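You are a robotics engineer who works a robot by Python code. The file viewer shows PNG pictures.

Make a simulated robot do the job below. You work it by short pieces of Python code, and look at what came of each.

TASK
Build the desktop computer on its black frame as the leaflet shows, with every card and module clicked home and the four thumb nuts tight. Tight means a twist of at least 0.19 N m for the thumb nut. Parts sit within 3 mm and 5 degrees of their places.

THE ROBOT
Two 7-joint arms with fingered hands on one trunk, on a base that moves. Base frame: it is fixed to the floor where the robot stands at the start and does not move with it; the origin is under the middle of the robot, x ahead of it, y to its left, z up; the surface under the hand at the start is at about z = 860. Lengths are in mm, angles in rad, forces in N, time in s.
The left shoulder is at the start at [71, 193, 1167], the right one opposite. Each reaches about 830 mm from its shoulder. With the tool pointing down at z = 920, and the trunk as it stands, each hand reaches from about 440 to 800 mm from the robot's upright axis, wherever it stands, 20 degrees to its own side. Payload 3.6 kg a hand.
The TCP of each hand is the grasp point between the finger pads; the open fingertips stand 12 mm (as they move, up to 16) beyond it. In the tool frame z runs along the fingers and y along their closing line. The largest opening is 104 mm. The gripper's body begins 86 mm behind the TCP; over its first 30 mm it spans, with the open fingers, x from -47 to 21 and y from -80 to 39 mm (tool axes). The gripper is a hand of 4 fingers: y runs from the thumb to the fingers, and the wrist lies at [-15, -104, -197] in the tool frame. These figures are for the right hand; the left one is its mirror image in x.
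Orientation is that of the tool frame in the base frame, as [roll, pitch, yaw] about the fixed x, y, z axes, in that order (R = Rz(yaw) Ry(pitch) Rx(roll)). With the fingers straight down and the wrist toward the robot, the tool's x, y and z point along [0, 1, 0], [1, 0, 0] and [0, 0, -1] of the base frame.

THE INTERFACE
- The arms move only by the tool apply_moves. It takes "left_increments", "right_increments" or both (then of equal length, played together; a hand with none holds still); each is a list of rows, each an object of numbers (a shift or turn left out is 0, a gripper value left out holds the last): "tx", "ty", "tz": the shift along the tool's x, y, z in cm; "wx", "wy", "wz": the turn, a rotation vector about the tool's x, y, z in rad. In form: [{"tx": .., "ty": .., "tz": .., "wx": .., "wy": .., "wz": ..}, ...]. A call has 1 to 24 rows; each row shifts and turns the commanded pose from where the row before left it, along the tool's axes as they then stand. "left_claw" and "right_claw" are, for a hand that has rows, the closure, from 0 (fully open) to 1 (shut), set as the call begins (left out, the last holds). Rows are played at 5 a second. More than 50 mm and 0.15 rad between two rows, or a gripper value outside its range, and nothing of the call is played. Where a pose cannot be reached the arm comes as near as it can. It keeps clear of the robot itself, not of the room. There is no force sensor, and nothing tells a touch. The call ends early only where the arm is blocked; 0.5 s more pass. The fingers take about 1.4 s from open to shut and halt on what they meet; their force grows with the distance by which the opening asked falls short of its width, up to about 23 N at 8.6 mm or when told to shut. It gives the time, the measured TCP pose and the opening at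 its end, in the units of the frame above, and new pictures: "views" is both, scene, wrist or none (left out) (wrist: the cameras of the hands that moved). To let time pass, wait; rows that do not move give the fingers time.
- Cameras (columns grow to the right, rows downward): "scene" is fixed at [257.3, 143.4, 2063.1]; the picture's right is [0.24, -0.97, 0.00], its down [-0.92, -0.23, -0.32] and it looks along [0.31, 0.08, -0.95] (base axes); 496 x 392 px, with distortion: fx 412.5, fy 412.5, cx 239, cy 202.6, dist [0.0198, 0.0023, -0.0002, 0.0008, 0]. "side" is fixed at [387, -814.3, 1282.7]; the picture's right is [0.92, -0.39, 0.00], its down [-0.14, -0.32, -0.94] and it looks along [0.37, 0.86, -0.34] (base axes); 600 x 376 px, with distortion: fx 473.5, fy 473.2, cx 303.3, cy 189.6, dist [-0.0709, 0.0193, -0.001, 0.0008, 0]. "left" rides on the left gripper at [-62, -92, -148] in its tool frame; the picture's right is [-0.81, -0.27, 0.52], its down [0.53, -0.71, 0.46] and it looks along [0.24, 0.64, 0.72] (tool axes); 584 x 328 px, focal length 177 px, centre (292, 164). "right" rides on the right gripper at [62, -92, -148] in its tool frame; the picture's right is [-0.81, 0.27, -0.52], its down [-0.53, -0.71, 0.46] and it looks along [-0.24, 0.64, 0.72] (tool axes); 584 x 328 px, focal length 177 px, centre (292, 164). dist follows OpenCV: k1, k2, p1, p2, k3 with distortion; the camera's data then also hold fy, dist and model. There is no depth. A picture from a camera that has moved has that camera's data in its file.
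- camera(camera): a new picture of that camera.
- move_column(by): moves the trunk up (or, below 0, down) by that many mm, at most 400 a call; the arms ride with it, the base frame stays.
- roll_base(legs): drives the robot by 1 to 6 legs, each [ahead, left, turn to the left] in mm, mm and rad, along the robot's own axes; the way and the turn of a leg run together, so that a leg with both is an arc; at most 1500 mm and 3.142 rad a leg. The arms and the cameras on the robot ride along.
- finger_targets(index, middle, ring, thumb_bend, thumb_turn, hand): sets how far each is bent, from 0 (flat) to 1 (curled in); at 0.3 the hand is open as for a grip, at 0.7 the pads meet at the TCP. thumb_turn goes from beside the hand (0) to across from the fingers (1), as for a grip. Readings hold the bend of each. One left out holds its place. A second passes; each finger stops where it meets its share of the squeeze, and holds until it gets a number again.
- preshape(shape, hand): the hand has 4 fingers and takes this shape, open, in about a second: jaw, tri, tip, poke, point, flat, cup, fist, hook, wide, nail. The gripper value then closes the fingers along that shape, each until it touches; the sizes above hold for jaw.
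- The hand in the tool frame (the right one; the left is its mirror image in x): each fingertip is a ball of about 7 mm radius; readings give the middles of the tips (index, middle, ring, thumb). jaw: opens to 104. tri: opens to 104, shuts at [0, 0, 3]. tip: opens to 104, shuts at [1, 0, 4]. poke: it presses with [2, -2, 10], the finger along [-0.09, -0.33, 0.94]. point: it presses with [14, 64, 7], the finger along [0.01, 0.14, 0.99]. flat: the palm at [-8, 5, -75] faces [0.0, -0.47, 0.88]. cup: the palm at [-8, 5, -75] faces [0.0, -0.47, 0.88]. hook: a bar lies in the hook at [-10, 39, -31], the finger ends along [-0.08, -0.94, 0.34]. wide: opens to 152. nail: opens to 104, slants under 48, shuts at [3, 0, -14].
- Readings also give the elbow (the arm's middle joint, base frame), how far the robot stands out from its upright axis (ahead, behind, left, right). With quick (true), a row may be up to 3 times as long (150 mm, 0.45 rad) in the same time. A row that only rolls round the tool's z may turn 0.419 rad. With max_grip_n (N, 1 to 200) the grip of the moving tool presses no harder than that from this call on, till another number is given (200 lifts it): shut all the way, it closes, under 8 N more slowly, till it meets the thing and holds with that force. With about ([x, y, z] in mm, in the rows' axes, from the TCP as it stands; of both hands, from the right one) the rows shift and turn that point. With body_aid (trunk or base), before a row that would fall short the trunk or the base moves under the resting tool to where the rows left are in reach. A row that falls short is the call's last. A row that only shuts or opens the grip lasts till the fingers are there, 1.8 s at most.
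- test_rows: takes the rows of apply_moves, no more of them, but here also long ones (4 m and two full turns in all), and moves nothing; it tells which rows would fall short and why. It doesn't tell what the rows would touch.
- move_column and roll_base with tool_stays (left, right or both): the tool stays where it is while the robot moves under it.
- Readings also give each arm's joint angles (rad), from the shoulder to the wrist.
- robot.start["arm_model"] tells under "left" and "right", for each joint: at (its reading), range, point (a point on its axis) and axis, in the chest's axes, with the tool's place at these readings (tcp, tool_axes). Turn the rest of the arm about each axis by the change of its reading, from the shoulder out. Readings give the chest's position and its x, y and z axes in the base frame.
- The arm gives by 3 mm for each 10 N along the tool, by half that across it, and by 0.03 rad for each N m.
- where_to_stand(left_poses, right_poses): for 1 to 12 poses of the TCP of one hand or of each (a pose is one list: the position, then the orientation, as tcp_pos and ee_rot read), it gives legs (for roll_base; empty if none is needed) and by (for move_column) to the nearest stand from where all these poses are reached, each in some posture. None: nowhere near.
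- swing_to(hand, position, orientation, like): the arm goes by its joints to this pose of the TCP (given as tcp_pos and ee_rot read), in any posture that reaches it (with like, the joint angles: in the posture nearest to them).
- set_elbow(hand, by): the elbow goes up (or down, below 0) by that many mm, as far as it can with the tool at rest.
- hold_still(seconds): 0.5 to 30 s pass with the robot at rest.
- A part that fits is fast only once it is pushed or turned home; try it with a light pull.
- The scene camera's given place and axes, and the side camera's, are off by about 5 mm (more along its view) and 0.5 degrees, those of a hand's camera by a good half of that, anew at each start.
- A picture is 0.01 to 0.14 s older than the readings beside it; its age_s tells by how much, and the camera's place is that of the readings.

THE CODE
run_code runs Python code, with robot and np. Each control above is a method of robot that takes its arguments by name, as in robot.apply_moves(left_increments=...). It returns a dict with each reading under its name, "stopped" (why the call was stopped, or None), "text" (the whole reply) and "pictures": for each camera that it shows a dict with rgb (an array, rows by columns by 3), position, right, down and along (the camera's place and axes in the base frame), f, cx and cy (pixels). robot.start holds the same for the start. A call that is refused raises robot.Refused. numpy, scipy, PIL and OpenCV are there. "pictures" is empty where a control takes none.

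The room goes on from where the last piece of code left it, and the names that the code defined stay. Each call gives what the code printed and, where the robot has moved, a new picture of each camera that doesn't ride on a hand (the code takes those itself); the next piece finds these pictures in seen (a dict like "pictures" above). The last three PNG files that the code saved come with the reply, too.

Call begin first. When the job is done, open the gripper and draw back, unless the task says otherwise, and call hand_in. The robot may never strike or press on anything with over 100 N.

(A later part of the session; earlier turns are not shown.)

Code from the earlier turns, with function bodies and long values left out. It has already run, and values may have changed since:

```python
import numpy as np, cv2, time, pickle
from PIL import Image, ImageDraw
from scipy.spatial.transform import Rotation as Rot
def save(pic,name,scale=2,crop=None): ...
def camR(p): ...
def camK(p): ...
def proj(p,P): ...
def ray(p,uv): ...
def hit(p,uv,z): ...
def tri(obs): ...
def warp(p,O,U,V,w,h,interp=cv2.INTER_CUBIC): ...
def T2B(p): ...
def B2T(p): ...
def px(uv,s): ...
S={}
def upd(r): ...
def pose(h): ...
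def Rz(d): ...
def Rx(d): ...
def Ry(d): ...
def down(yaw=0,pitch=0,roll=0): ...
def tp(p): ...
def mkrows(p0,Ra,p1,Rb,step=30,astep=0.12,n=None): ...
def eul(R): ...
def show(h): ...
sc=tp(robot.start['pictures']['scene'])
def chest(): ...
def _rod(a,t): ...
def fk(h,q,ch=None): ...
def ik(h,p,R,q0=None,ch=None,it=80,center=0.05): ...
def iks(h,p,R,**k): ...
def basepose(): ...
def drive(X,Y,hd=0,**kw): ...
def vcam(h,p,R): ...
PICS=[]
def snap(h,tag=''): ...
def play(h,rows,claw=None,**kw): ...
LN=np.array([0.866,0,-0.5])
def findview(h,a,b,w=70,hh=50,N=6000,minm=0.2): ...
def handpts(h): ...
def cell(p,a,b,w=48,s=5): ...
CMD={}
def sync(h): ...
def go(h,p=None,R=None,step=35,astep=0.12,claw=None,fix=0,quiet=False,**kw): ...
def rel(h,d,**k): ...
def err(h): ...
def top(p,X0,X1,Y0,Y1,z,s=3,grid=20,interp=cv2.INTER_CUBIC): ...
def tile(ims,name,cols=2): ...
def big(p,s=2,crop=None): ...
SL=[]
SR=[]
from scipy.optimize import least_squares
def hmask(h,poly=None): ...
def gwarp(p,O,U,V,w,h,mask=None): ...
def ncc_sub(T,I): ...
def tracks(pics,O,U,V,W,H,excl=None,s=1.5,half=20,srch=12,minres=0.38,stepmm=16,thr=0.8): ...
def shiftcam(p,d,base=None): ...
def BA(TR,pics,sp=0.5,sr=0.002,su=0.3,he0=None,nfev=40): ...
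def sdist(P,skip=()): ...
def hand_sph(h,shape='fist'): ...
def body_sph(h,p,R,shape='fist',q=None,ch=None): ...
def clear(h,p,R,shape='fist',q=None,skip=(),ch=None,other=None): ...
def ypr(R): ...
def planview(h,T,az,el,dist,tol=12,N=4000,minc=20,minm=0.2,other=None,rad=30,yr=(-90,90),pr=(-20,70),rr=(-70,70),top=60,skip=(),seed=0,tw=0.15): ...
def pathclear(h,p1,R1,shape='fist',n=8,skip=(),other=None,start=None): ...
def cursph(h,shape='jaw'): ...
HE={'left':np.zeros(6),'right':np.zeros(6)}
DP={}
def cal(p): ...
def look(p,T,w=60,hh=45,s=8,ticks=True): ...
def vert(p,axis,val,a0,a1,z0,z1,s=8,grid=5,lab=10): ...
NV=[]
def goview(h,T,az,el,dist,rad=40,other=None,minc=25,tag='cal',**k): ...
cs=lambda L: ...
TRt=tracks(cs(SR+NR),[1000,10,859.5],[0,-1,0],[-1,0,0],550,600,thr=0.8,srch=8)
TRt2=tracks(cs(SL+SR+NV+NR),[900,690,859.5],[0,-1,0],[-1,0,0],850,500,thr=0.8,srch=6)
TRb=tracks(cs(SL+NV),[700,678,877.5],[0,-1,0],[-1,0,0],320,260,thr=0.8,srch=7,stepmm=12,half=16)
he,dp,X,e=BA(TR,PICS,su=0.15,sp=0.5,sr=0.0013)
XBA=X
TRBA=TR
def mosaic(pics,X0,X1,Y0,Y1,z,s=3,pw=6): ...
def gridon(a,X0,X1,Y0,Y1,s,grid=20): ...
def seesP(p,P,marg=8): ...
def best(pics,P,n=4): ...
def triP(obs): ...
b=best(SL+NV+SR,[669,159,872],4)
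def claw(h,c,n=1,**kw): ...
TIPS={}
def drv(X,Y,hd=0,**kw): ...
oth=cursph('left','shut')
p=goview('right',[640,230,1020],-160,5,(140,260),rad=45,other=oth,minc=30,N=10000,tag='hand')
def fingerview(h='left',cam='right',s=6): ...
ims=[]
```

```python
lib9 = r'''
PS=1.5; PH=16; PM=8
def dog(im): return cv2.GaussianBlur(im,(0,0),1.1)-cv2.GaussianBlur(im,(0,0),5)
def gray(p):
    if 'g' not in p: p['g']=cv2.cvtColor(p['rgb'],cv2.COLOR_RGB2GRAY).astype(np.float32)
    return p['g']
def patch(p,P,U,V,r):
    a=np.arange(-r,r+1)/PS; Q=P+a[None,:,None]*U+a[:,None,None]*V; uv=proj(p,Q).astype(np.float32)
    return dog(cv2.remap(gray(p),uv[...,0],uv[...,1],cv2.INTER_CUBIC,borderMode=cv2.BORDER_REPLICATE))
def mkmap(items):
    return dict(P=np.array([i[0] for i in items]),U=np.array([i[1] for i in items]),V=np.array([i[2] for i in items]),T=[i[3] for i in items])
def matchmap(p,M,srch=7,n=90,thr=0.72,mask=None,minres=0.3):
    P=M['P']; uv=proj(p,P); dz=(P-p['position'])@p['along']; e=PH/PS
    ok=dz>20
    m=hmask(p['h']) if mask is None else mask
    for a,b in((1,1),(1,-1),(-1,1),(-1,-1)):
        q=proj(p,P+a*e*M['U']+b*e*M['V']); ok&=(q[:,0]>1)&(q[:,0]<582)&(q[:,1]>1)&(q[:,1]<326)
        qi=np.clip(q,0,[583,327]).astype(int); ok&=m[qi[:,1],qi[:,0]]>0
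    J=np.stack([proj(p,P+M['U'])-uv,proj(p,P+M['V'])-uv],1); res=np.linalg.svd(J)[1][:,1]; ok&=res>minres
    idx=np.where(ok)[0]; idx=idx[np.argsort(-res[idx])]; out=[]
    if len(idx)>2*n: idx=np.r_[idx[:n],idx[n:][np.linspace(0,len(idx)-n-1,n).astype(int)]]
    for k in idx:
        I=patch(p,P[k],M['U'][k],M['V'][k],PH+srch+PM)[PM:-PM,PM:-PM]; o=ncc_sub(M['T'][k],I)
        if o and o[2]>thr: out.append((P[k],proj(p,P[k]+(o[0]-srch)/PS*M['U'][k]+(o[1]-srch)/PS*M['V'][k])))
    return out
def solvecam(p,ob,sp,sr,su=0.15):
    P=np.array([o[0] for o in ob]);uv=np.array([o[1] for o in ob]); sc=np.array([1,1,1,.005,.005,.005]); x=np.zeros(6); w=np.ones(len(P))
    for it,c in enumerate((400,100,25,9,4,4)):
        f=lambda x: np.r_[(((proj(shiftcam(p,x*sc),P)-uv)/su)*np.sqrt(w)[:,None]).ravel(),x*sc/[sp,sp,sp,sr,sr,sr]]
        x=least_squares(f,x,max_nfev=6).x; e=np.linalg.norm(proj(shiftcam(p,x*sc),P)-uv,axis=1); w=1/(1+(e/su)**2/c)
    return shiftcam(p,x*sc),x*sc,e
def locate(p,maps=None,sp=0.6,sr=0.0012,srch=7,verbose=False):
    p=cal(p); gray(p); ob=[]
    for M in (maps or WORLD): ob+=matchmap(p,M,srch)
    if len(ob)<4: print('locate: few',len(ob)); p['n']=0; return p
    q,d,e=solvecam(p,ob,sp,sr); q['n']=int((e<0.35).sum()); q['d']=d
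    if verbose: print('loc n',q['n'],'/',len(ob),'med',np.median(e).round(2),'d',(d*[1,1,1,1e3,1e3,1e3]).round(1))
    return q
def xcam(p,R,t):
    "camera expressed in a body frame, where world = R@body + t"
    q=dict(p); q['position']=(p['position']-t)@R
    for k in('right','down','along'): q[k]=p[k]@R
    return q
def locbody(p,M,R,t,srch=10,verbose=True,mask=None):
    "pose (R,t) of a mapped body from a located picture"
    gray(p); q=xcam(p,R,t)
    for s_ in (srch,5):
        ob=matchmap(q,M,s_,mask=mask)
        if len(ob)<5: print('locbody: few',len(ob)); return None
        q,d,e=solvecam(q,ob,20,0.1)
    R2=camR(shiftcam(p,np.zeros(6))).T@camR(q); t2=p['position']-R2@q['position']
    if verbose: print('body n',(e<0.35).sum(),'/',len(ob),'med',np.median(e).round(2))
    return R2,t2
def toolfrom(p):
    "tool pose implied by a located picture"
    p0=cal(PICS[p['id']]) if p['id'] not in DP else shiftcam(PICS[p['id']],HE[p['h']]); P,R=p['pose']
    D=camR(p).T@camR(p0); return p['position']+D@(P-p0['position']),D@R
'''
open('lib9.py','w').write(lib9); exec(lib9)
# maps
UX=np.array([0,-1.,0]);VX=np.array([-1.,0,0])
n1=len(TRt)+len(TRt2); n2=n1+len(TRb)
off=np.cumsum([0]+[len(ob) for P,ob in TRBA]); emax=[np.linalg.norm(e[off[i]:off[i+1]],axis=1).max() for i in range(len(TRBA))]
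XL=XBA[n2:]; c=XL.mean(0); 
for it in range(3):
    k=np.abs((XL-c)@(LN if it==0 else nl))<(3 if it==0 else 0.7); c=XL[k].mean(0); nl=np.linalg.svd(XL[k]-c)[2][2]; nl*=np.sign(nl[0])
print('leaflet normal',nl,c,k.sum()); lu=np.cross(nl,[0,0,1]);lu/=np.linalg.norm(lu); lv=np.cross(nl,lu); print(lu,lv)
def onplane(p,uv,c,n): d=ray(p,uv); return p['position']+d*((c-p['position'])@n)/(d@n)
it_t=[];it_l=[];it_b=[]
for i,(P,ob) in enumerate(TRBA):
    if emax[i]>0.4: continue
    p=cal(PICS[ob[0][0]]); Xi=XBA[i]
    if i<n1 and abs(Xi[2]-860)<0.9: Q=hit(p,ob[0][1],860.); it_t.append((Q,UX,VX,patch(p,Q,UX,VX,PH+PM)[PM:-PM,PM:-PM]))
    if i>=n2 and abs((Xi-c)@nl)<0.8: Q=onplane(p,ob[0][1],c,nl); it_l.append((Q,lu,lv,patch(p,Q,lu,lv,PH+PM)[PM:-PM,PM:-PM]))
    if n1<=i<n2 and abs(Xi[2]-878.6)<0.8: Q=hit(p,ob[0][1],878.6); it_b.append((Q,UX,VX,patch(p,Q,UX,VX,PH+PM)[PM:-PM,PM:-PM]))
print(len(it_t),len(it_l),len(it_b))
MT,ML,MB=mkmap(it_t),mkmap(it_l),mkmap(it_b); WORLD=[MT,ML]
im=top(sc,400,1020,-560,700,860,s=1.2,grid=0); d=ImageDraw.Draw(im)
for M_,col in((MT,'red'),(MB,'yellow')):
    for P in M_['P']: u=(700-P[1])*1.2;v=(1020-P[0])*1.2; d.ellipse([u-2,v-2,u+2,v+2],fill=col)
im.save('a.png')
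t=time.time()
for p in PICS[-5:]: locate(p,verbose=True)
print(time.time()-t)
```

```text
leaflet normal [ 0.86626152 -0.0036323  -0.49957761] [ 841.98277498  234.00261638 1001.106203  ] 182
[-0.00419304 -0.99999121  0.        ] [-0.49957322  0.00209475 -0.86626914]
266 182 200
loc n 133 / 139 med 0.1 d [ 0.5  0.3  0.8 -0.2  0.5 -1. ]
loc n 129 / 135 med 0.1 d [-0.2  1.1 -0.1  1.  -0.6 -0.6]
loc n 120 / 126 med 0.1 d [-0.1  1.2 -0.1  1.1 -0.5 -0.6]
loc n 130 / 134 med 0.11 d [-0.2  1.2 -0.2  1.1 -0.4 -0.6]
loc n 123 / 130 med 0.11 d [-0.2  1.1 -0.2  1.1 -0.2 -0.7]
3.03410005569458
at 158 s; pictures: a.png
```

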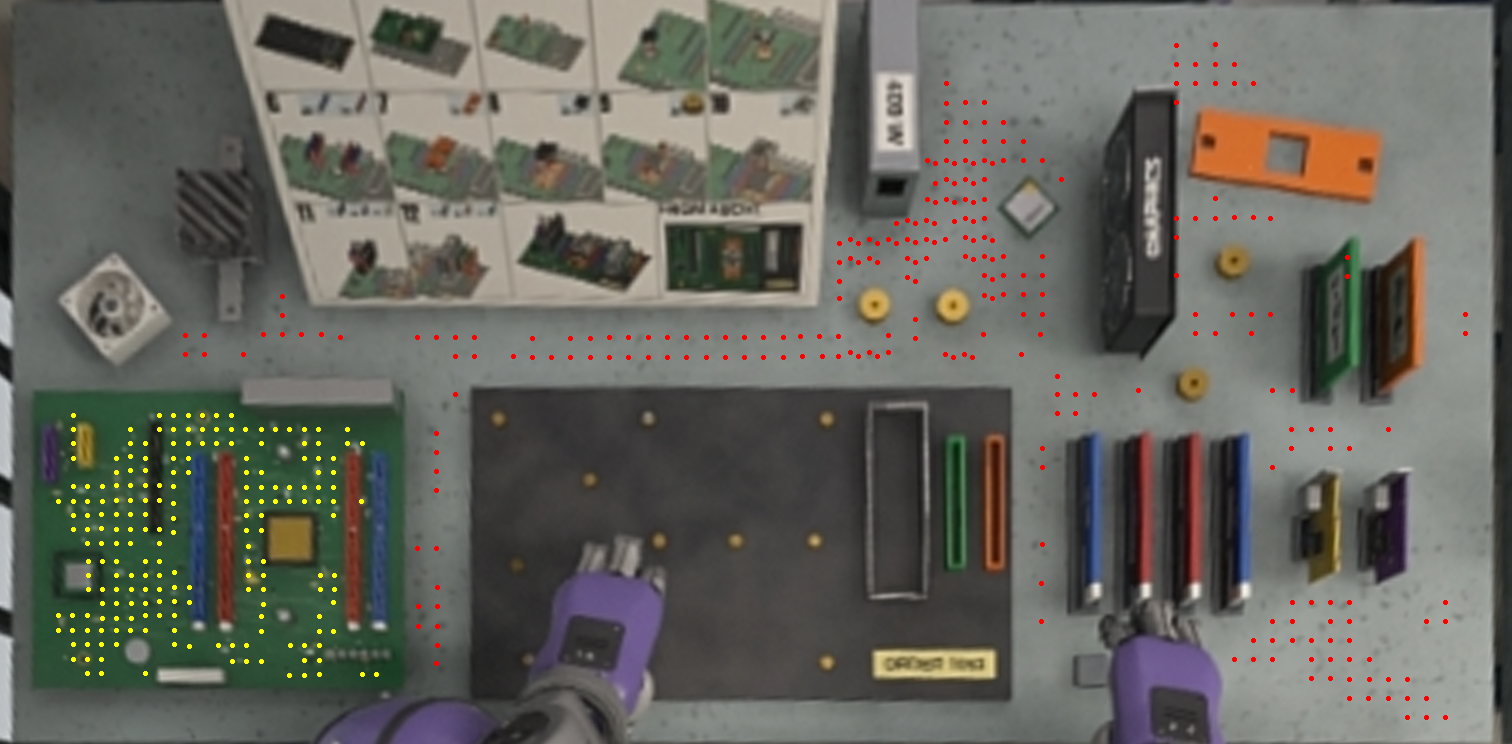

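```python
go('right',[640,-40,1080],down(10,20,0),quiet=True); go('right',[600,-130,1080],down(10,10,0),quiet=True)
upd(robot.preshape(shape='jaw',hand='left')); claw('left',0.7)
go('left',[600,260,1000],down(-30,0,0),quiet=True); go('left',[600,280,950],down(0,0,0),quiet=True); show('left')
def vis(h,tag='',**k):
    p=locate(snap(h,tag),**k); P,R=toolfrom(p); p['tool']=(P,R); return p
def verr(h,p=None):
    p=p or vis(h); P,R=p['tool']; return np.r_[P-CMD[h][0],Rot.from_matrix(R@CMD[h][1].T).as_rotvec()*1000].round(1)
print('start',verr('left'),err('left'))
for d in [(1,0,0)]*3+[(-1,0,0)]*4+[(0,1,0)]*3+[(0,-1,0)]*4+[(0,0,-3)]*3+[(0,0,3)]*2:
    rel('left',d,quiet=True); print(d,verr('left'),err('left'),S['clock'])
```

```text
left pos [599.8 280.5 950.2] ypr [ 0.  -0.1 -0.1] w 31.6 q [0.756, 0.408, -0.485, 1.848, 0.283, -1.515, 0.548] elb [ 272.  440. 1030.] t 167.1
start [-1.2  0.1 -0.6  0.2  1.5  1.7] [-0.2  0.5  0.2 -2.   2.6  0.2]
(1, 0, 0) [-0.6  1.8 -1.2  3.4  3.9  0.9] [-0.4  1.5 -1.3  0.   4.6 -0.8] 167.6
(1, 0, 0) [ 0.2  0.5 -0.4  0.8  3.8 -2.4] [ 0.1  1.1 -0.4  0.   4.6 -2.8] 168.1
(1, 0, 0) [-0.1  1.9 -1.4  0.4  4.7 -1.3] [ 0.3  2.1 -0.   0.   4.6 -2.8] 168.6
(-1, 0, 0) [ 0.3 -0.8  0.1  1.3  2.1 -2.6] [-0.3 -0.5 -0.2  0.   2.6 -2.8] 169.5
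(-1, 0, 0) [ 0.7  1.6 -0.4  1.7  1.6  0.1] [ 0.4  2.1 -0.1  0.   2.6 -2.8] 169.9
(-1, 0, 0) [-1.6  0.6  1.3  2.4  1.9 -0.5] [-0.3  0.7  1.4  0.   2.6 -2.8] 170.5
(-1, 0, 0) [-1.2  0.1  0.3  2.8  3.8 -1.5] [ 0.   0.5 -0.   0.   4.6 -2.8] 171.0
(0, 1, 0) [-1.6 -0.3  1.4  2.2  3.7 -1.1] [-0.7 -0.2  1.3  0.   4.6 -2.8] 171.5
(0, 1, 0) [-0.2  0.9  2.1  1.8  4.1 -0.8] [-0.   1.5  1.6  0.   4.6 -2.8] 172.0
(0, 1, 0) [ 0.3  2.7 -0.4  2.   2.2 -1.4] [ 0.4  3.1 -0.5  0.   2.6 -2.8] 172.6
(0, -1, 0) [ 0.7  3.1  1.   1.9  1.2 -1.7] [ 0.9  2.   0.6  0.   2.6 -2.8] 173.1
(0, -1, 0) [-1.   1.9  1.4  4.1  1.7 -1.6] [-0.2  1.8  0.8  0.   2.6 -2.8] 173.7
(0, -1, 0) [-1.5  0.4 -0.2  1.3  1.3 -1.5] [-1.  -0.1 -0.3  0.   2.6 -2.8] 174.1
(0, -1, 0) [-1.2 -1.4  2.9  2.3  1.7 -1. ] [-0.  -0.5  2.1  0.   2.6 -2.8] 174.6
(0, 0, -3) [-0.   1.   0.5  2.4  3.8 -1.8] [ 0.5  0.9  0.5  0.   4.6 -2.8] 175.1
(0, 0, -3) [ 0.2  1.2  1.8  2.4  4.2 -1.3] [ 0.2  0.3  1.2  0.   4.6 -2.8] 175.6
(0, 0, -3) [-1.9  0.4  1.1  2.5  1.  -0.7] [-0.6  0.8  1.2  0.   2.6 -2.8] 176.1
(0, 0, 3) [-0.3  2.6  1.   3.8  2.6 -2.3] [-0.5  2.3  0.3  0.   4.6 -2.8] 176.7
(0, 0, 3) [-0.   0.8  0.8  3.8  2.1 -0.4] [-0.3  0.5  0.3  0.   2.6 -2.8] 177.1
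at 177 s; pictures: scene, side
```

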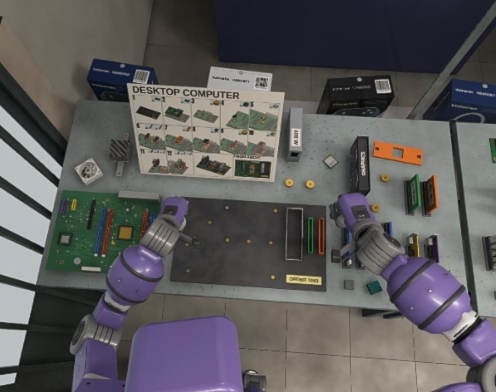

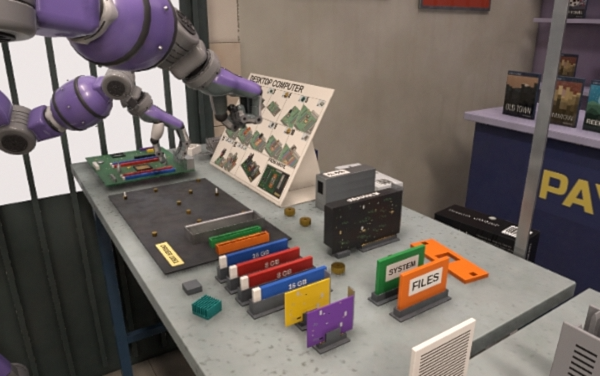

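```python
def dq(): return np.array(S['left_joint angles'])
q0=dq()
for i in range(3):
    upd(robot.hold_still(seconds=1)); print('hold',verr('left'),err('left')[:3],((dq()-q0)*1e3).round())
for i in range(4):
    rel('left',(0,0,0),quiet=True); print('zero',verr('left'),err('left')[:3],((dq()-q0)*1e3).round(),S['clock'])
for i in range(6):
    rel('left',(0,0.1,0),quiet=True); print('0.1',verr('left'),err('left')[:3],((dq()-q0)*1e3).round(),S['clock'])
for i in range(4):
    rel('left',(0,0,-4),step=0.5,quiet=True); print('slow',verr('left'),err('left')[:3],((dq()-q0)*1e3).round(),S['clock'])
    upd(robot.hold_still(seconds=1)); print('hold',verr('left'),err('left')[:3],((dq()-q0)*1e3).round())
```

```text
hold [-0.1  0.7  0.7  3.8  3.9 -0.4] [-0.5  0.4  0.2] [0. 0. 0. 0. 0. 0. 0.]
hold [-0.2  0.7  0.7  3.8  4.  -0.5] [-0.5  0.4  0.2] [ 0. -2.  0.  0.  0.  0.  0.]
hold [-0.2  0.7  0.7  3.7  4.1 -0.5] [-0.5  0.4  0.2] [0. 0. 0. 0. 0. 0. 0.]
zero [-0.1  0.7  0.7  3.7  3.8 -0.6] [-0.5  0.4  0.2] [0. 0. 0. 0. 0. 0. 0.] 180.4
zero [-0.1  0.7  0.7  3.8  4.  -0.5] [-0.5  0.4  0.2] [ 0. -2.  0.  0.  0.  0.  0.] 180.7
zero [-0.2  0.7  0.7  3.8  4.1 -0.4] [-0.5  0.4  0.2] [ 0. -2.  0.  0.  0.  0.  0.] 181.0
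zero [-0.1  0.7  0.7  3.7  4.  -0.6] [-0.5  0.4  0.2] [ 0. -2.  0.  0.  0.  0.  0.] 181.3
0.1 [-0.1  0.6  0.7  3.7  3.8 -0.6] [-0.5  0.3  0.2] [ 0. -2.  0.  0.  0.  0.  0.] 181.6
0.1 [-0.1  0.5  0.7  3.8  4.1 -0.5] [-0.5  0.2  0.2] [ 0. -2.  0.  0.  0.  0.  0.] 181.9
0.1 [-0.2  0.4  0.7  3.8  4.  -0.4] [-0.5  0.1  0.2] [ 0. -2.  0.  0.  0.  0.  0.] 182.2
0.1 [-1.3  1.1  0.6  2.3  4.  -0.9] [-1.   0.4  0.2] [-1. -2.  0. -2.  0.  1.  0.] 182.7
0.1 [-1.2  1.   0.5  2.3  3.8 -0.9] [-1.   0.3  0.2] [-1. -2.  0. -2.  0.  1.  0.] 183.0
0.1 [-3.4  0.1 -1.9  1.5  1.9 -1.1] [-2.5  1.2 -0.3] [-1.  1.  2.  0.  0.  3.  0.] 183.6
slow [-0.  -0.4  1.   0.8  1.2 -0.8] [-0.4 -0.2 -0.3] [-6.  0. -2. -5. -4. 12.  0.] 185.5
hold [-0.1 -0.5  0.9  0.8  3.2 -0.7] [-0.5 -0.3 -0.3] [-6.  0. -2. -5. -4. 12.  0.]
slow [ 0.4  0.2  0.9  2.5  3.5 -0.7] [ 0.5 -0.5  0.3] [-10.  -4.  -5. -17.  -9.  24.   0.] 188.2
hold [ 0.3  0.1  1.   2.6  3.4 -0.8] [ 0.5 -0.6  0.4] [-10.  -4.  -5. -17.  -9.  24.   0.]
slow [-0.   0.3  0.9  2.2  3.9 -1.5] [0.7 0.4 1.2] [-19.   0.  -3. -19. -11.  36.  -1.] 190.9
hold [ 0.   0.1  1.1  2.2  4.1 -1.7] [0.7 0.2 1.3] [-19.   0.  -3. -19. -11.  36.  -1.]
slow [-0.6 -0.6  1.3 -0.2  1.4 -0.8] [ 0.2 -0.3  1.1] [-24.  -4.  -7. -24. -16.  45.   0.] 193.7
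hold [-0.7 -0.5  1.4 -0.   1.5 -0.7] [ 0.2 -0.3  1.2] [-24.  -2.  -7. -24. -16.  43.   0.]
at 195 s; pictures: scene, side
```

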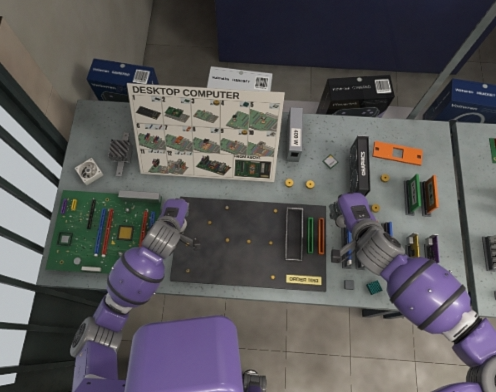

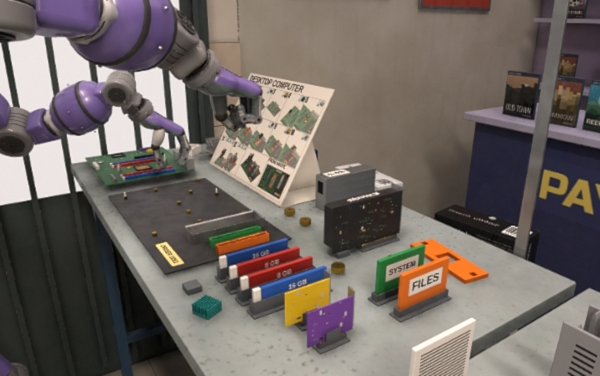

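```python
ims=[]
for p in best(SL+NV,[678,470,905],3): ims.append(top(p,650,710,420,500,908.6,s=6,grid=10))
for p in best(SL+NV,[453,534,889],3): ims.append(top(p,430,490,495,575,889.6,s=6,grid=10))
tile(ims,'a.png',3)
tile([vert(cal(NV[1]),'x',667,360,500,870,920,s=8),vert(cal(NV[5]),'x',667,360,500,870,920,s=8)],'b.png',1)
```

```text
at 195 s; pictures: a.png, b.png
```

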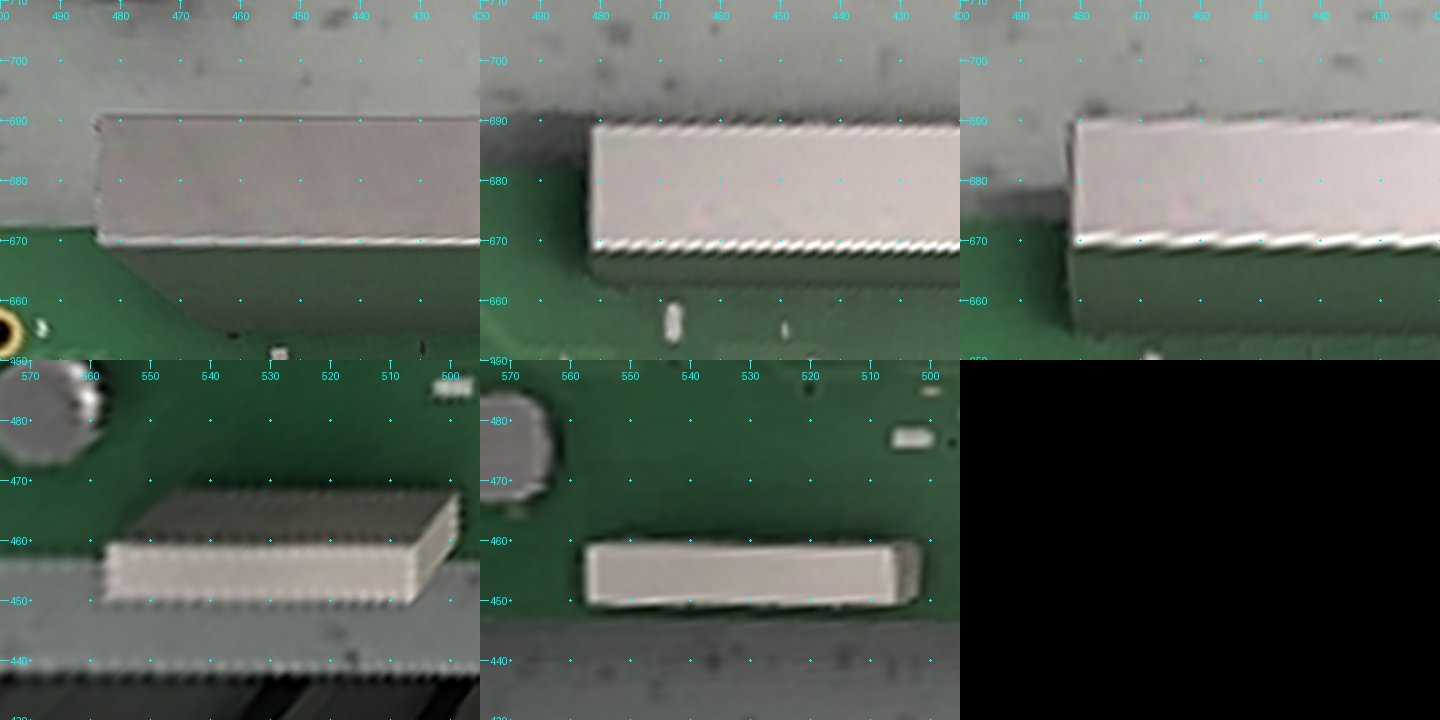

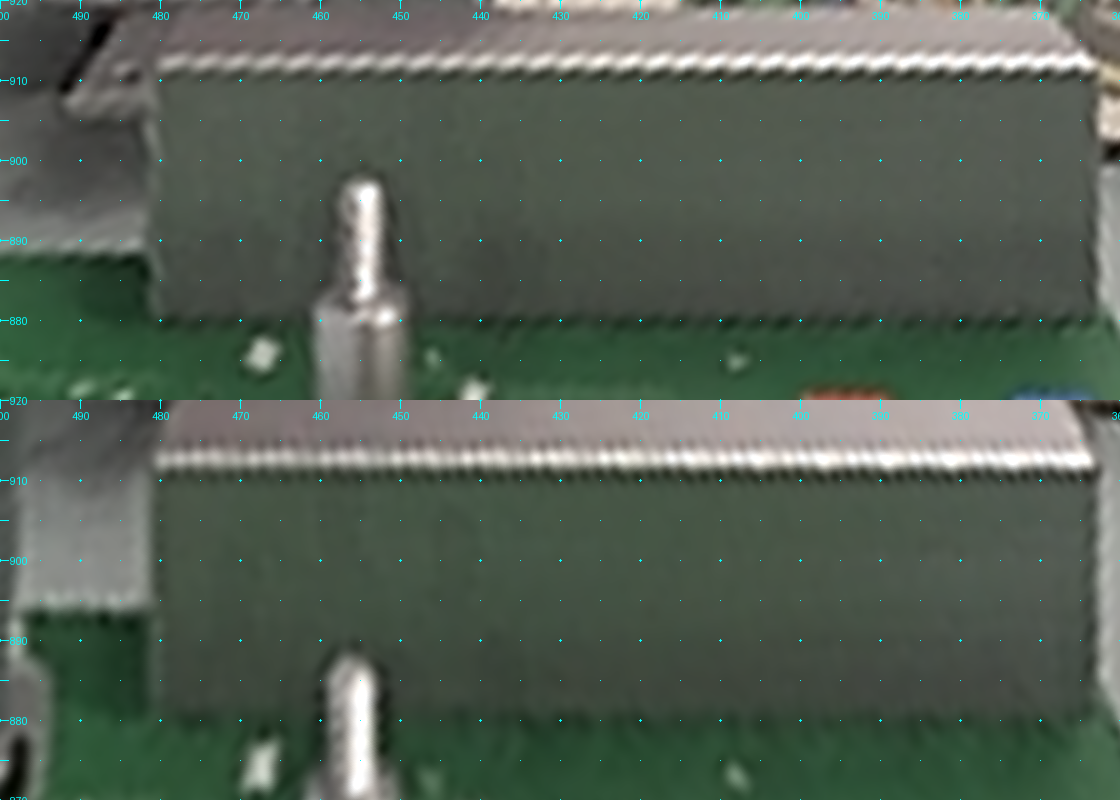

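```python
lib10 = r'''
def chest_at(X,Y,hd):
    x,y,a=basepose(); cp,cR=chest(); D=Rz(hd-a)
    return np.array([X,Y,0])+D@(cp-[x,y,0]),D@cR
QN=np.array([1.1,0.8,-0.9,1.6,0.7,-1.1,0.5])
def go2(pl,Rl,pr,Rr,step=35,astep=0.12,lc=None,rc=None,**kw):
    T={}
    for h,p,R in(('left',pl,Rl),('right',pr,Rr)): T[h]=(CMD[h][0] if p is None else np.array(p,float),CMD[h][1] if R is None else R)
    n=max(len(mkrows(*CMD[h],*T[h],step,astep)) for h in T); rows={h:mkrows(*CMD[h],*T[h],n=n) for h in T}
    for i in range(0,n,24):
        a={h+'_increments':rows[h][i:i+24] for h in T}
        if lc is not None: a['left_claw']=float(lc)
        if rc is not None: a['right_claw']=float(rc)
        r=upd(robot.apply_moves(**a,**kw))
        if r['stopped']: print(r['text'][:300]); sync('left');sync('right'); return r
    CMD.update(T); return r
def rel2(dl,dr=None,**k): return go2(CMD['left'][0]+dl,None,CMD['right'][0]+(dl if dr is None else np.array(dr,float)),None,**k)
def claw(h,c,n=1,**kw): return play(h,[dict(tx=0.0)]*n,c,**kw)
def wclaw(w): return float(np.clip(1-w/104,0,1))
def shape(h,s): return upd(robot.preshape(shape=s,hand=h))
def tips(h):
    P,R=pose(h); return (P+np.array(S[h+'_fingertips'])@R.T).round(1)
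def drv(X,Y,hd=0,**kw):
    r=drive(X,Y,hd,**kw); sync('left'); sync('right'); return r
'''
open('lib10.py','w').write(lib10); exec(lib10)
print(chest())
for b in [(100,230,20),(110,250,15),(120,260,10),(100,260,25),(130,230,10)]:
    ch=chest_at(*b); print(b)
    print(' L',iks('left',[454.4,531.5,890],down(),ch=ch,q0=QN)); print(' R',iks('right',[678,468,903],down(),ch=ch,q0=QN))
print(robot.where_to_stand(left_poses=[[*map(float,T2B([454.4,531.5,890])),*eul(down())]],right_poses=[[*map(float,T2B([678,468,903])),*eul(down())]])['text'])
```

```text
(array([  91.58876151,  132.37310439, 1283.2       ]), array([[ 0.96534189, -0.00336834,  0.26078686],
       [ 0.00330491,  1.00000089,  0.00093338],
       [-0.2608    ,  0.        ,  0.9654    ]]))
(100, 230, 20)
 L ep 0.0 er 0.000 marg 0.47 q [ 0.79  0.92 -0.96  2.04  0.54 -1.04  0.7 ] elb [  97.  687. 1106.] wr [ 350.  546. 1087.]
 R ep 0.0 er 0.000 marg 0.38 q [ 1.41 -0.03 -1.41  0.85  0.5  -1.24  1.38] elb [ 452.  196. 1155.] wr [ 574.  453. 1100.]
(110, 250, 15)
 L ep 0.0 er 0.000 marg 0.36 q [ 0.7   1.01 -0.94  2.16  0.45 -1.06  0.85] elb [ 118.  716. 1117.] wr [ 350.  546. 1087.]
 R ep 0.0 er 0.000 marg 0.34 q [ 1.43 -0.06 -1.48  0.9   0.53 -1.24  1.39] elb [ 454.  196. 1158.] wr [ 574.  453. 1100.]
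(120, 260, 10)
 L ep 0.0 er 0.000 marg 0.26 q [ 0.6   1.12 -0.91  2.25  0.37 -1.05  0.99] elb [ 139.  739. 1137.] wr [ 350.  546. 1087.]
 R ep 0.0 er 0.000 marg 0.27 q [ 1.44 -0.13 -1.54  0.89  0.57 -1.22  1.4 ] elb [ 451.  198. 1162.] wr [ 574.  453. 1100.]
(100, 260, 25)
 L ep 0.0 er 0.000 marg 0.50 q [ 0.86  0.75 -1.03  2.02  0.49 -1.13  0.68] elb [ 100.  692. 1083.] wr [ 350.  546. 1087.]
 R ep 0.0 er 0.000 marg 0.55 q [ 1.17  0.15 -0.98  1.15  0.18 -1.42  1.22] elb [ 450.  191. 1097.] wr [ 574.  453. 1100.]
(130, 230, 10)
 L ep 0.0 er 0.000 marg 0.27 q [ 0.55  1.23 -0.88  2.24  0.41 -0.94  0.99] elb [ 132.  721. 1163.] wr [ 350.  546. 1087.]
 R ep 0.0 er 0.000 marg 0.15 q [ 1.45 -0.25 -1.56  0.74  0.59 -1.19  1.39] elb [ 446.  202. 1167.] wr [ 574.  453. 1100.]
legs: [[75.0, 300.0, 0.0]]
by: 0.0
at 195 s; pictures: scene, side
```

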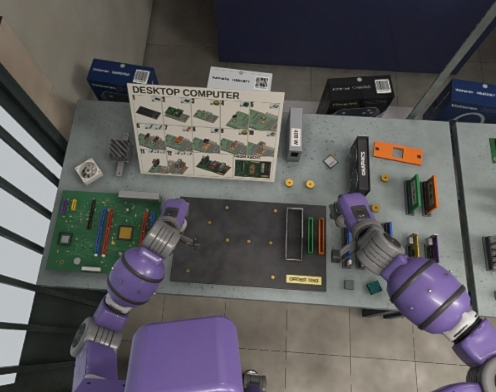

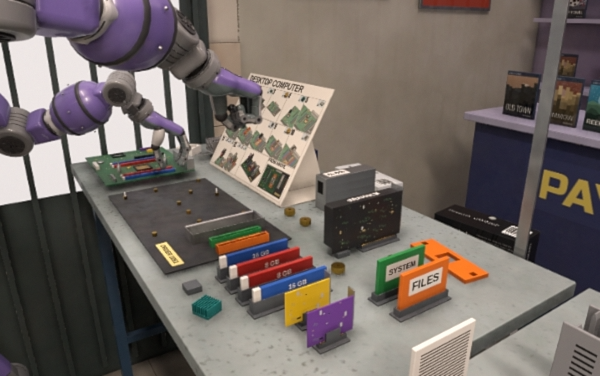

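```python
go2([570,210,1030],down(-25,0,0),[600,-130,1050],down(-15,0,0))
shape('left','tri'); shape('right','tri')
drv(100,235,27); show('left'); show('right')
print(iks('left',[454.4,531.5,890],down())); print(iks('right',[678,468,903],down()))
```

```text
base [ 99.4 243.   26.5]
left pos [ 507.9  529.4 1028.7] ypr [1.  0.  0.1] w 103.4 q [0.911, 0.374, -0.525, 1.965, 0.567, -1.648, 0.3] elb [ 175.  607. 1057.] t 200.1
right pos [ 683.5  236.1 1050.1] ypr [11.2 -0.  -0.1] w 96.9 q [2.143, 1.012, -2.072, 1.929, 0.984, -1.089, 1.382] elb [ 487.  -63. 1323.] t 200.1
ep 0.0 er 0.000 marg 0.54 q [ 0.55  0.51 -0.56  1.97  0.46 -1.27  0.25] elb [  74.  599. 1018.] wr [ 350.  546. 1087.]
ep 0.0 er 0.000 marg 0.54 q [ 1.7   0.14 -2.01  1.07  0.95 -1.1   1.73] elb [ 497.  204. 1226.] wr [ 574.  453. 1100.]
at 200 s; pictures: scene, side
```

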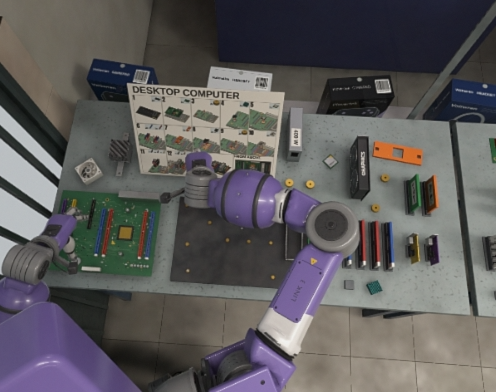

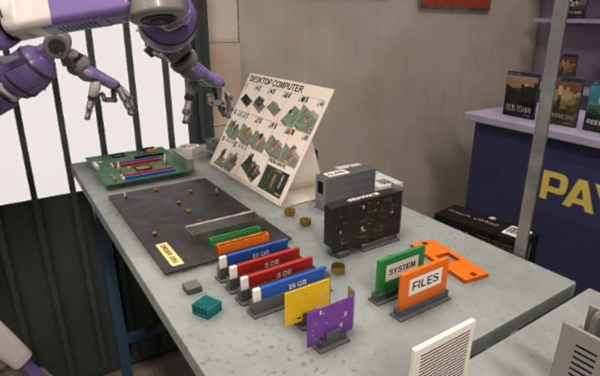

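```python
go2([454.4,531.5,990],down(),[678,468,1000],down(),lc=wclaw(32),rc=wclaw(44))
go2([454.4,531.5,915],down(),[678,468,935],down(),step=20)
show('left');show('right')
WB=[MT,ML,MB]
pl=vis('left',maps=WB,verbose=True); pr=vis('right',maps=WB,verbose=True)
print(verr('left',pl),verr('right',pr)); print(tips('left'),tips('right'))
tile([big(pl,2),big(pr,2)],'a.png',1)
```

```text
left pos [458.2 529.2 915.5] ypr [ 0.2 -0.1  0.1] w 32.8 q [0.581, 0.492, -0.532, 2.016, 0.471, -1.356, 0.251] elb [  85.  599. 1020.] t 205.4
right pos [676.9 467.4 936. ] ypr [ 0.1 -0.  -0.1] w 43.9 q [1.77, 0.169, -2.0, 1.14, 0.997, -1.143, 1.714] elb [ 500.  197. 1245.] t 205.4
loc n 64 / 68 med 0.12 d [-0.1 -0.7 -0.5  1.7  0.3  0.7]
loc n 112 / 122 med 0.1 d [ 1.2  0.2  0.3  0.6 -0.3 -0.4]
[ 4.3 -2.9  1.3  1.7  1.5  1.6] [-0.7 -1.7  1.3 -1.9  0.4  3. ]
[[481.3 521.8 911.5]
 [481.1 538.7 910.5]
 [451.9 553.9 970.7]
 [433.7 529.2 913.7]] [[706.4 476.  932.2]
 [705.1 458.8 932.3]
 [669.4 442.  991.4]
 [646.8 467.7 933.6]]
at 205 s; pictures: scene, side, a.png
```

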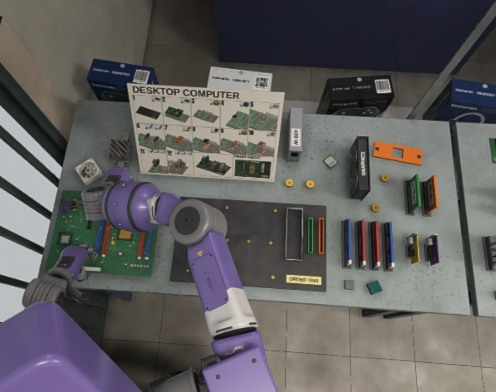

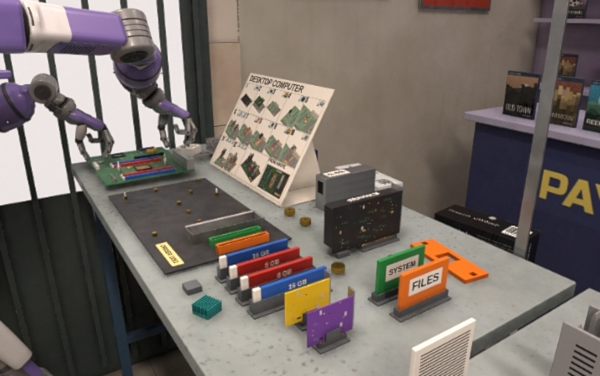

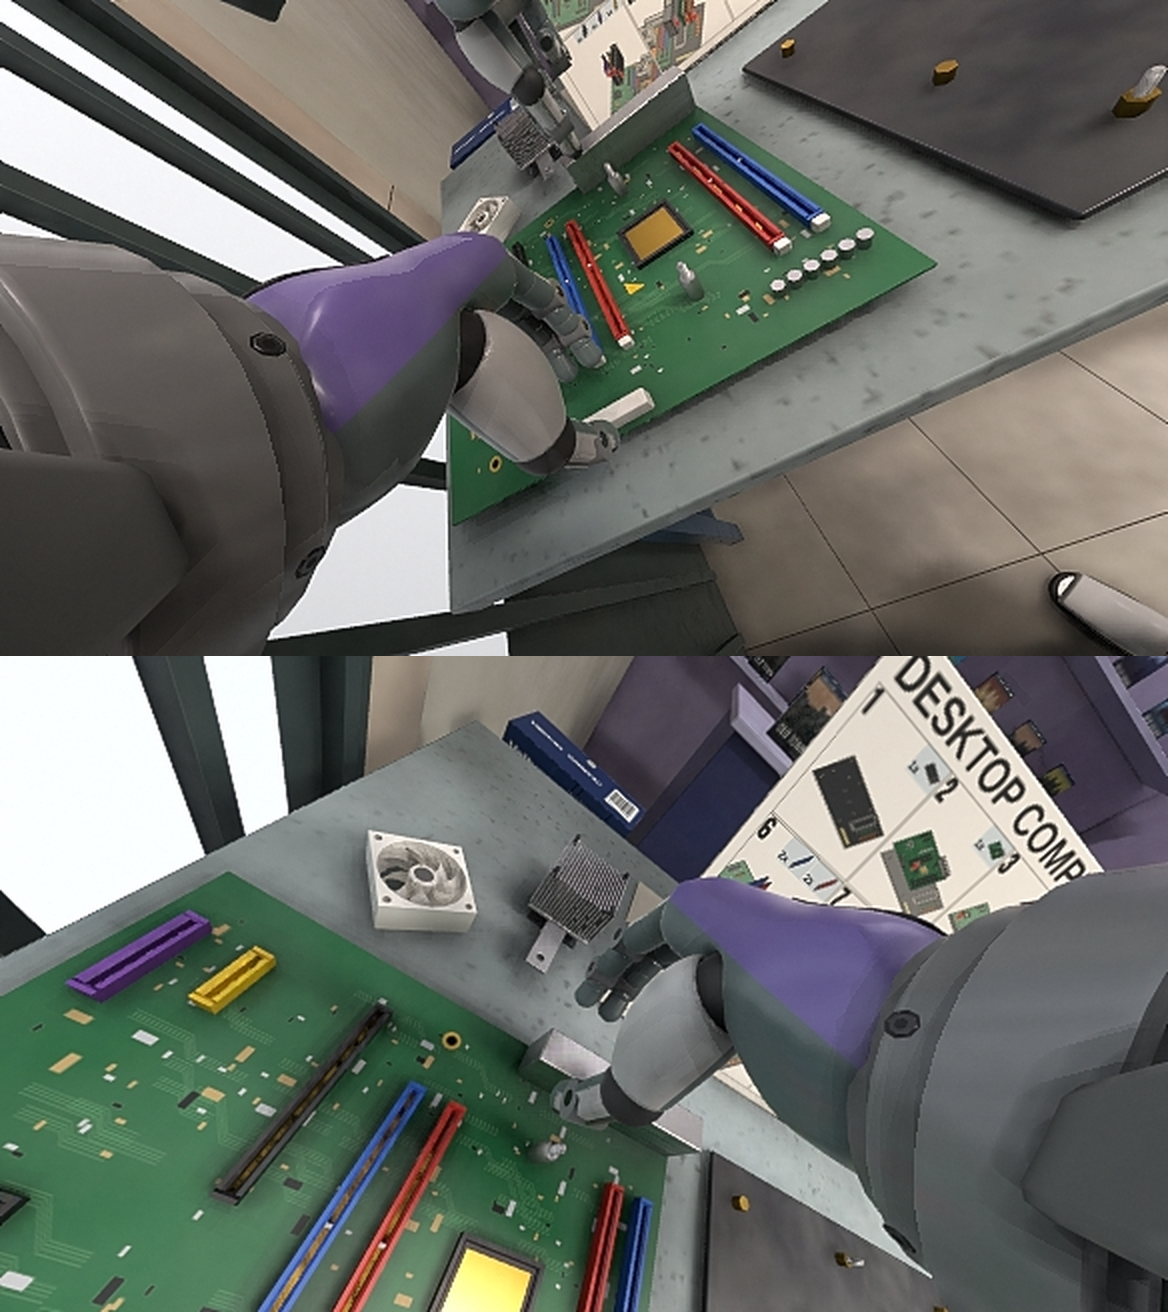

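```python
lib11 = r'''
def trim(h,k=1.0,meas=None,rot=True):
    P,R=meas or pose(h); p,Rc=CMD[h]
    CMD[h]=(p+k*(P-p),Rot.from_rotvec(k*Rot.from_matrix(R@Rc.T).as_rotvec()).as_matrix()@Rc if rot else Rc)
def gox(h,p=None,R=None,tol=0.7,n=5,usev=False,maps=None,ztol=None,**kw):
    "go, then correct until the measured pose is within tol (free air only)"
    p=CMD[h][0].copy() if p is None else np.array(p,float); R=CMD[h][1] if R is None else R
    r=go(h,p,R,quiet=True,**kw); pic=None
    if r['stopped']: return None
    for i in range(n+1):
        if usev: pic=vis(h,maps=maps); m=pic['tool']
        else: m=pose(h)
        e=m[0]-p; er=Rot.from_matrix(m[1]@R.T).as_rotvec()
        if (np.linalg.norm(e[:2])<tol and abs(e[2])<(ztol or 1.5*tol) and np.linalg.norm(er)<0.008) or i==n: break
        trim(h,0.85 if np.linalg.norm(e)>2.5 else 0.55,m); go(h,p,R,quiet=True)
    print('gox',h,'it',i,'e',e.round(1),(er*1e3).round(0)); return pic
'''
open('lib11.py','w').write(lib11); exec(lib11)
gox('left',[454.4,531.5,903],usev=True,maps=WB); gox('right',[678,468,925],usev=True,maps=WB)
go2([454.4,531.5,892],None,[678,468,904],None,step=5)
print(verr('left',vis('left',maps=WB)),verr('right',vis('right',maps=WB)))
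gox('left',[454.4,531.5,890.3],usev=True,maps=WB,ztol=0.6); gox('right',[678,468,903],usev=True,maps=WB)
print(tips('left'),tips('right'))
```

```text
gox left it 5 e [ 0.5 -1.5  1.2] [ 3. -4.  2.]
gox right it 5 e [-1.   2.2  3.4] [-2.  2.  2.]
[-0.6 -0.7  1.2  2.7 -3.2  2.8] [-1.4 -1.1 -0.6 -2.4  2.5  1.9]
gox left it 5 e [ 0.1 -0.   0.6] [-1. -3.  2.]
gox right it 5 e [-0.1  1.7 -0.4] [ 4.  1. -3.]
[[477.1 525.  887.5]
 [477.7 542.4 887.5]
 [447.1 558.3 946.3]
 [430.9 533.1 889.4]] [[707.5 478.5 899. ]
 [706.2 461.3 899. ]
 [670.5 444.1 958. ]
 [647.9 470.3 900.4]]
at 220 s; pictures: scene, side
```

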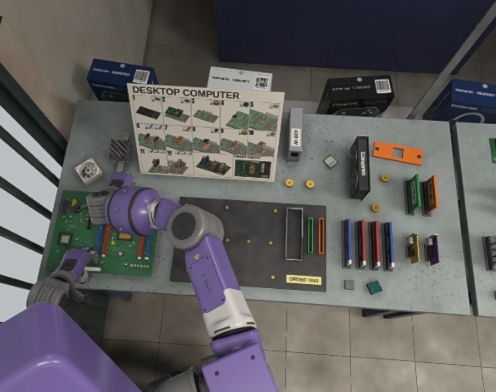

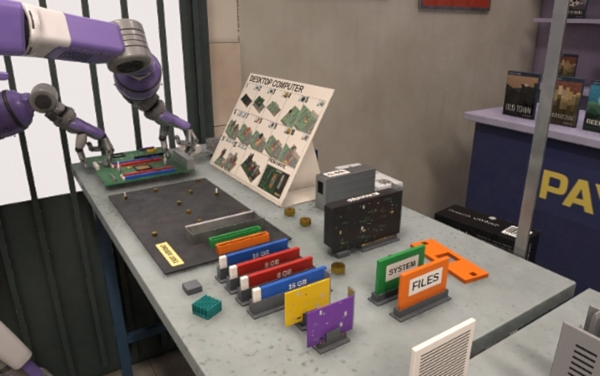

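```python
r=go2(None,None,None,None,lc=1,rc=1); upd(robot.hold_still(seconds=1))
print(S['left_width'],S['right_width']); print(tips('left'),tips('right')); print(err('left'),err('right'))
I3=np.eye(3)
pl=vis('left'); pr=vis('right')
def brep(Rt):
    if Rt is None: return
    R,t=Rt; print(' A',(R@HA+t).round(1),' B',(R@HB+t).round(1),'rot deg',Rot.from_matrix(R).as_rotvec(degrees=True).round(2))
HA=np.array([667.5,524.2,878.6]);HB=np.array([469.9,622.8,878.6])
for p in(pl,pr): print(p['n']); brep(locbody(p,MB,I3,np.zeros(3)))
tile([big(pl,2),big(pr,2)],'a.png',1)
```

```text
2.9 15.8
[[462.4 523.8 887. ]
 [464.  542.1 887. ]
 [450.  556.9 955.7]
 [445.  531.8 887.5]] [[692.  477.9 898.8]
 [693.1 461.2 899.3]
 [673.  445.1 966.6]
 [661.2 470.5 900.4]]
[ 1.3  0.2  0.6 -1.  -0.6 -4.8] [ 0.3  2.3 -0.6  6.   0.6  2.2]
6
body n 40 / 42 med 0.07
 A [667.5 524.2 878.5]  B [469.6 622.1 878.1] rot deg [-0.04 -0.09  0.2 ]
38
body n 63 / 75 med 0.1
 A [666.7 524.3 879.1]  B [468.6 622.  878.4] rot deg [ 0.07 -0.24  0.28]
at 223 s; pictures: scene, side, a.png
```

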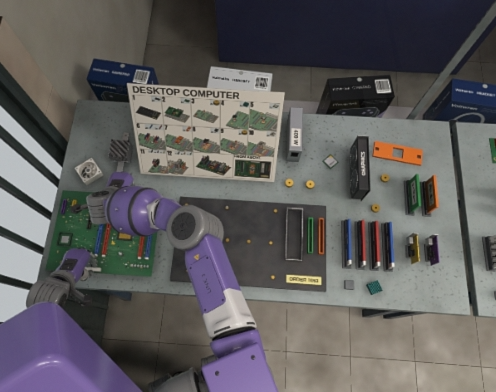

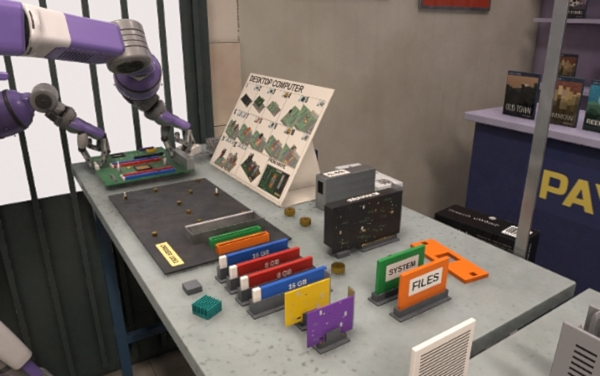

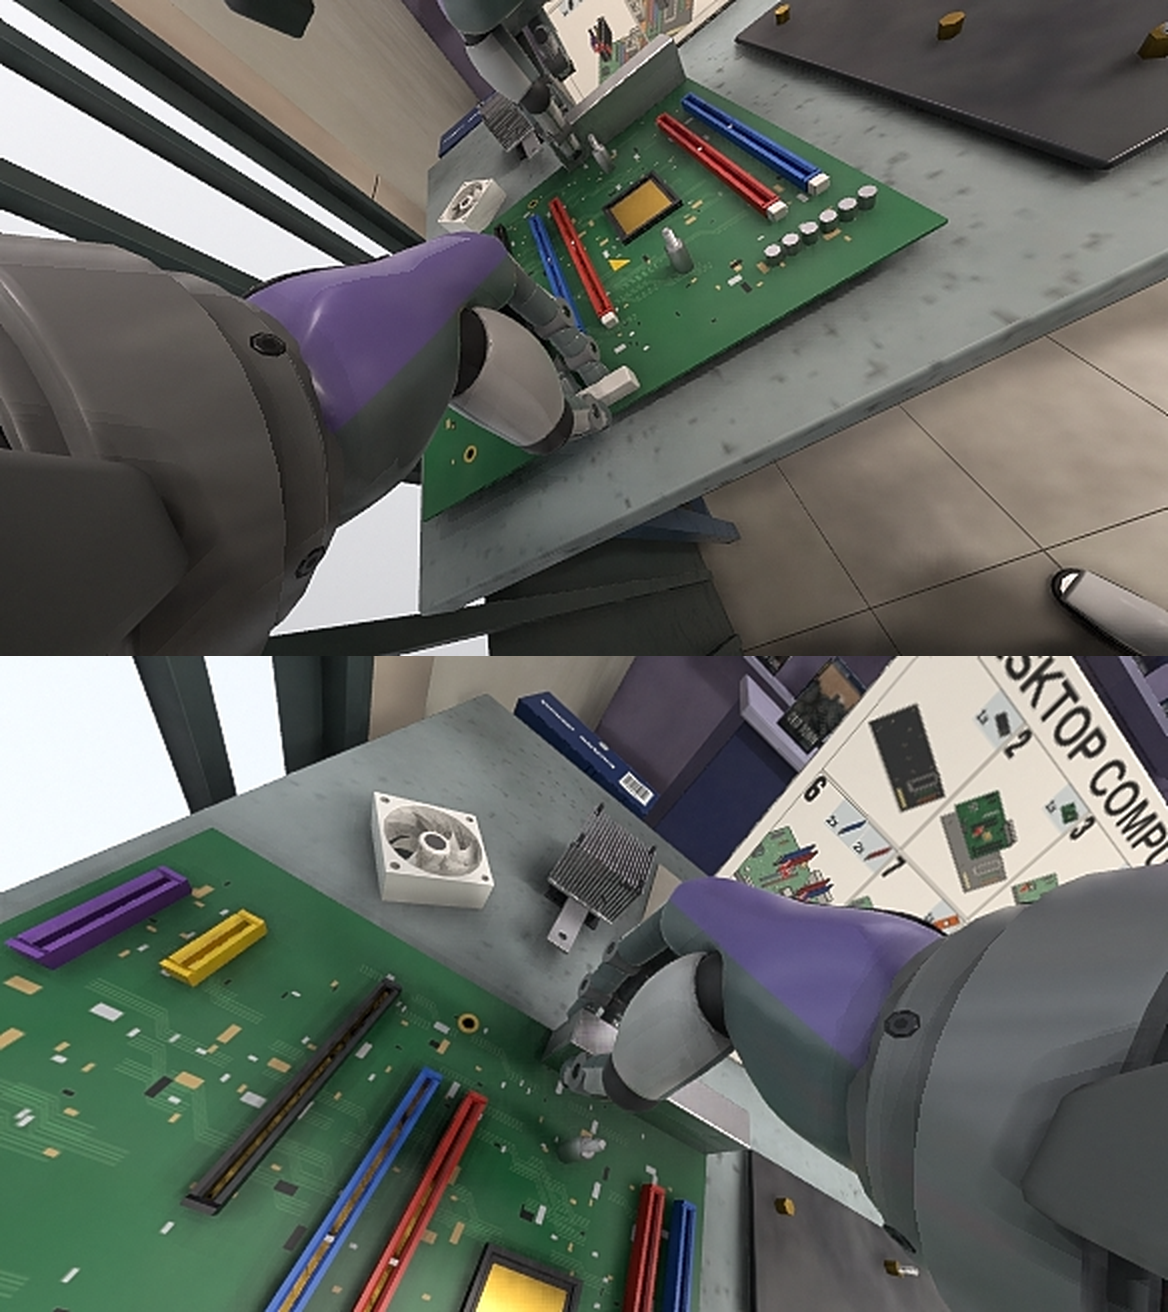

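```python
BR,Bt=I3,np.zeros(3)
def bstate(hs=('left','right'),srch=12):
    global BR,Bt
    out={}
    for h in hs:
        p=vis(h); o=locbody(p,MB,BR,Bt,srch=srch,verbose=False); out[h]=(p,o)
        if o:
            P,R=p['tool']; print(h,'n',p['n'],'tcp in board',((P-o[1])@o[0]).round(1),end=''); brep(o)
    print('widths',S['left_width'],S['right_width'],err('left')[:3],err('right')[:3])
    return out
o=bstate()
rel2(np.array([0,0,8.]),step=2); Bt=Bt+[0,0,6]
o=bstate()
upd(robot.hold_still(seconds=4)); o=bstate()
```

```text
left n 7 tcp in board [456.2 531.8 891.8] A [667.5 524.3 878.5]  B [469.6 622.2 878.1] rot deg [-0.04 -0.1   0.2 ]
right n 37 tcp in board [678.6 469.7 901.9] A [666.7 524.3 879.1]  B [468.7 622.  878.4] rot deg [ 0.07 -0.23  0.28]
widths 2.9 15.8 [1.3 0.2 0.6] [ 0.3  2.3 -0.6]
left n 7 tcp in board [454.7 532.2 891.3] A [666.8 525.3 885.9]  B [469.1 623.7 887.3] rot deg [ 1.18 -0.18  0.03]
right n 37 tcp in board [679.6 469.1 902.2] A [666.2 525.3 886.4]  B [468.5 623.6 887.1] rot deg [ 1.24 -0.4   0.1 ]
widths 2.7 15.5 [-0.5  2.4 -0.2] [ 0.2  2.4 -2.3]
left n 5 tcp in board [454.5 532.6 891.5] A [667.1 525.4 886.1]  B [469.3 623.5 885.8] rot deg [ 0.61 -0.39  0.15]
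right n 38 tcp in board [681.2 467.7 902.3] A [666.5 525.4 886.3]  B [468.3 622.9 885.6] rot deg [ 0.68 -0.56  0.31]
widths 1.8 14.6 [-0.3  2.4 -0.5] [ 1.8  1.6 -1.7]
at 229 s; pictures: scene, side
```

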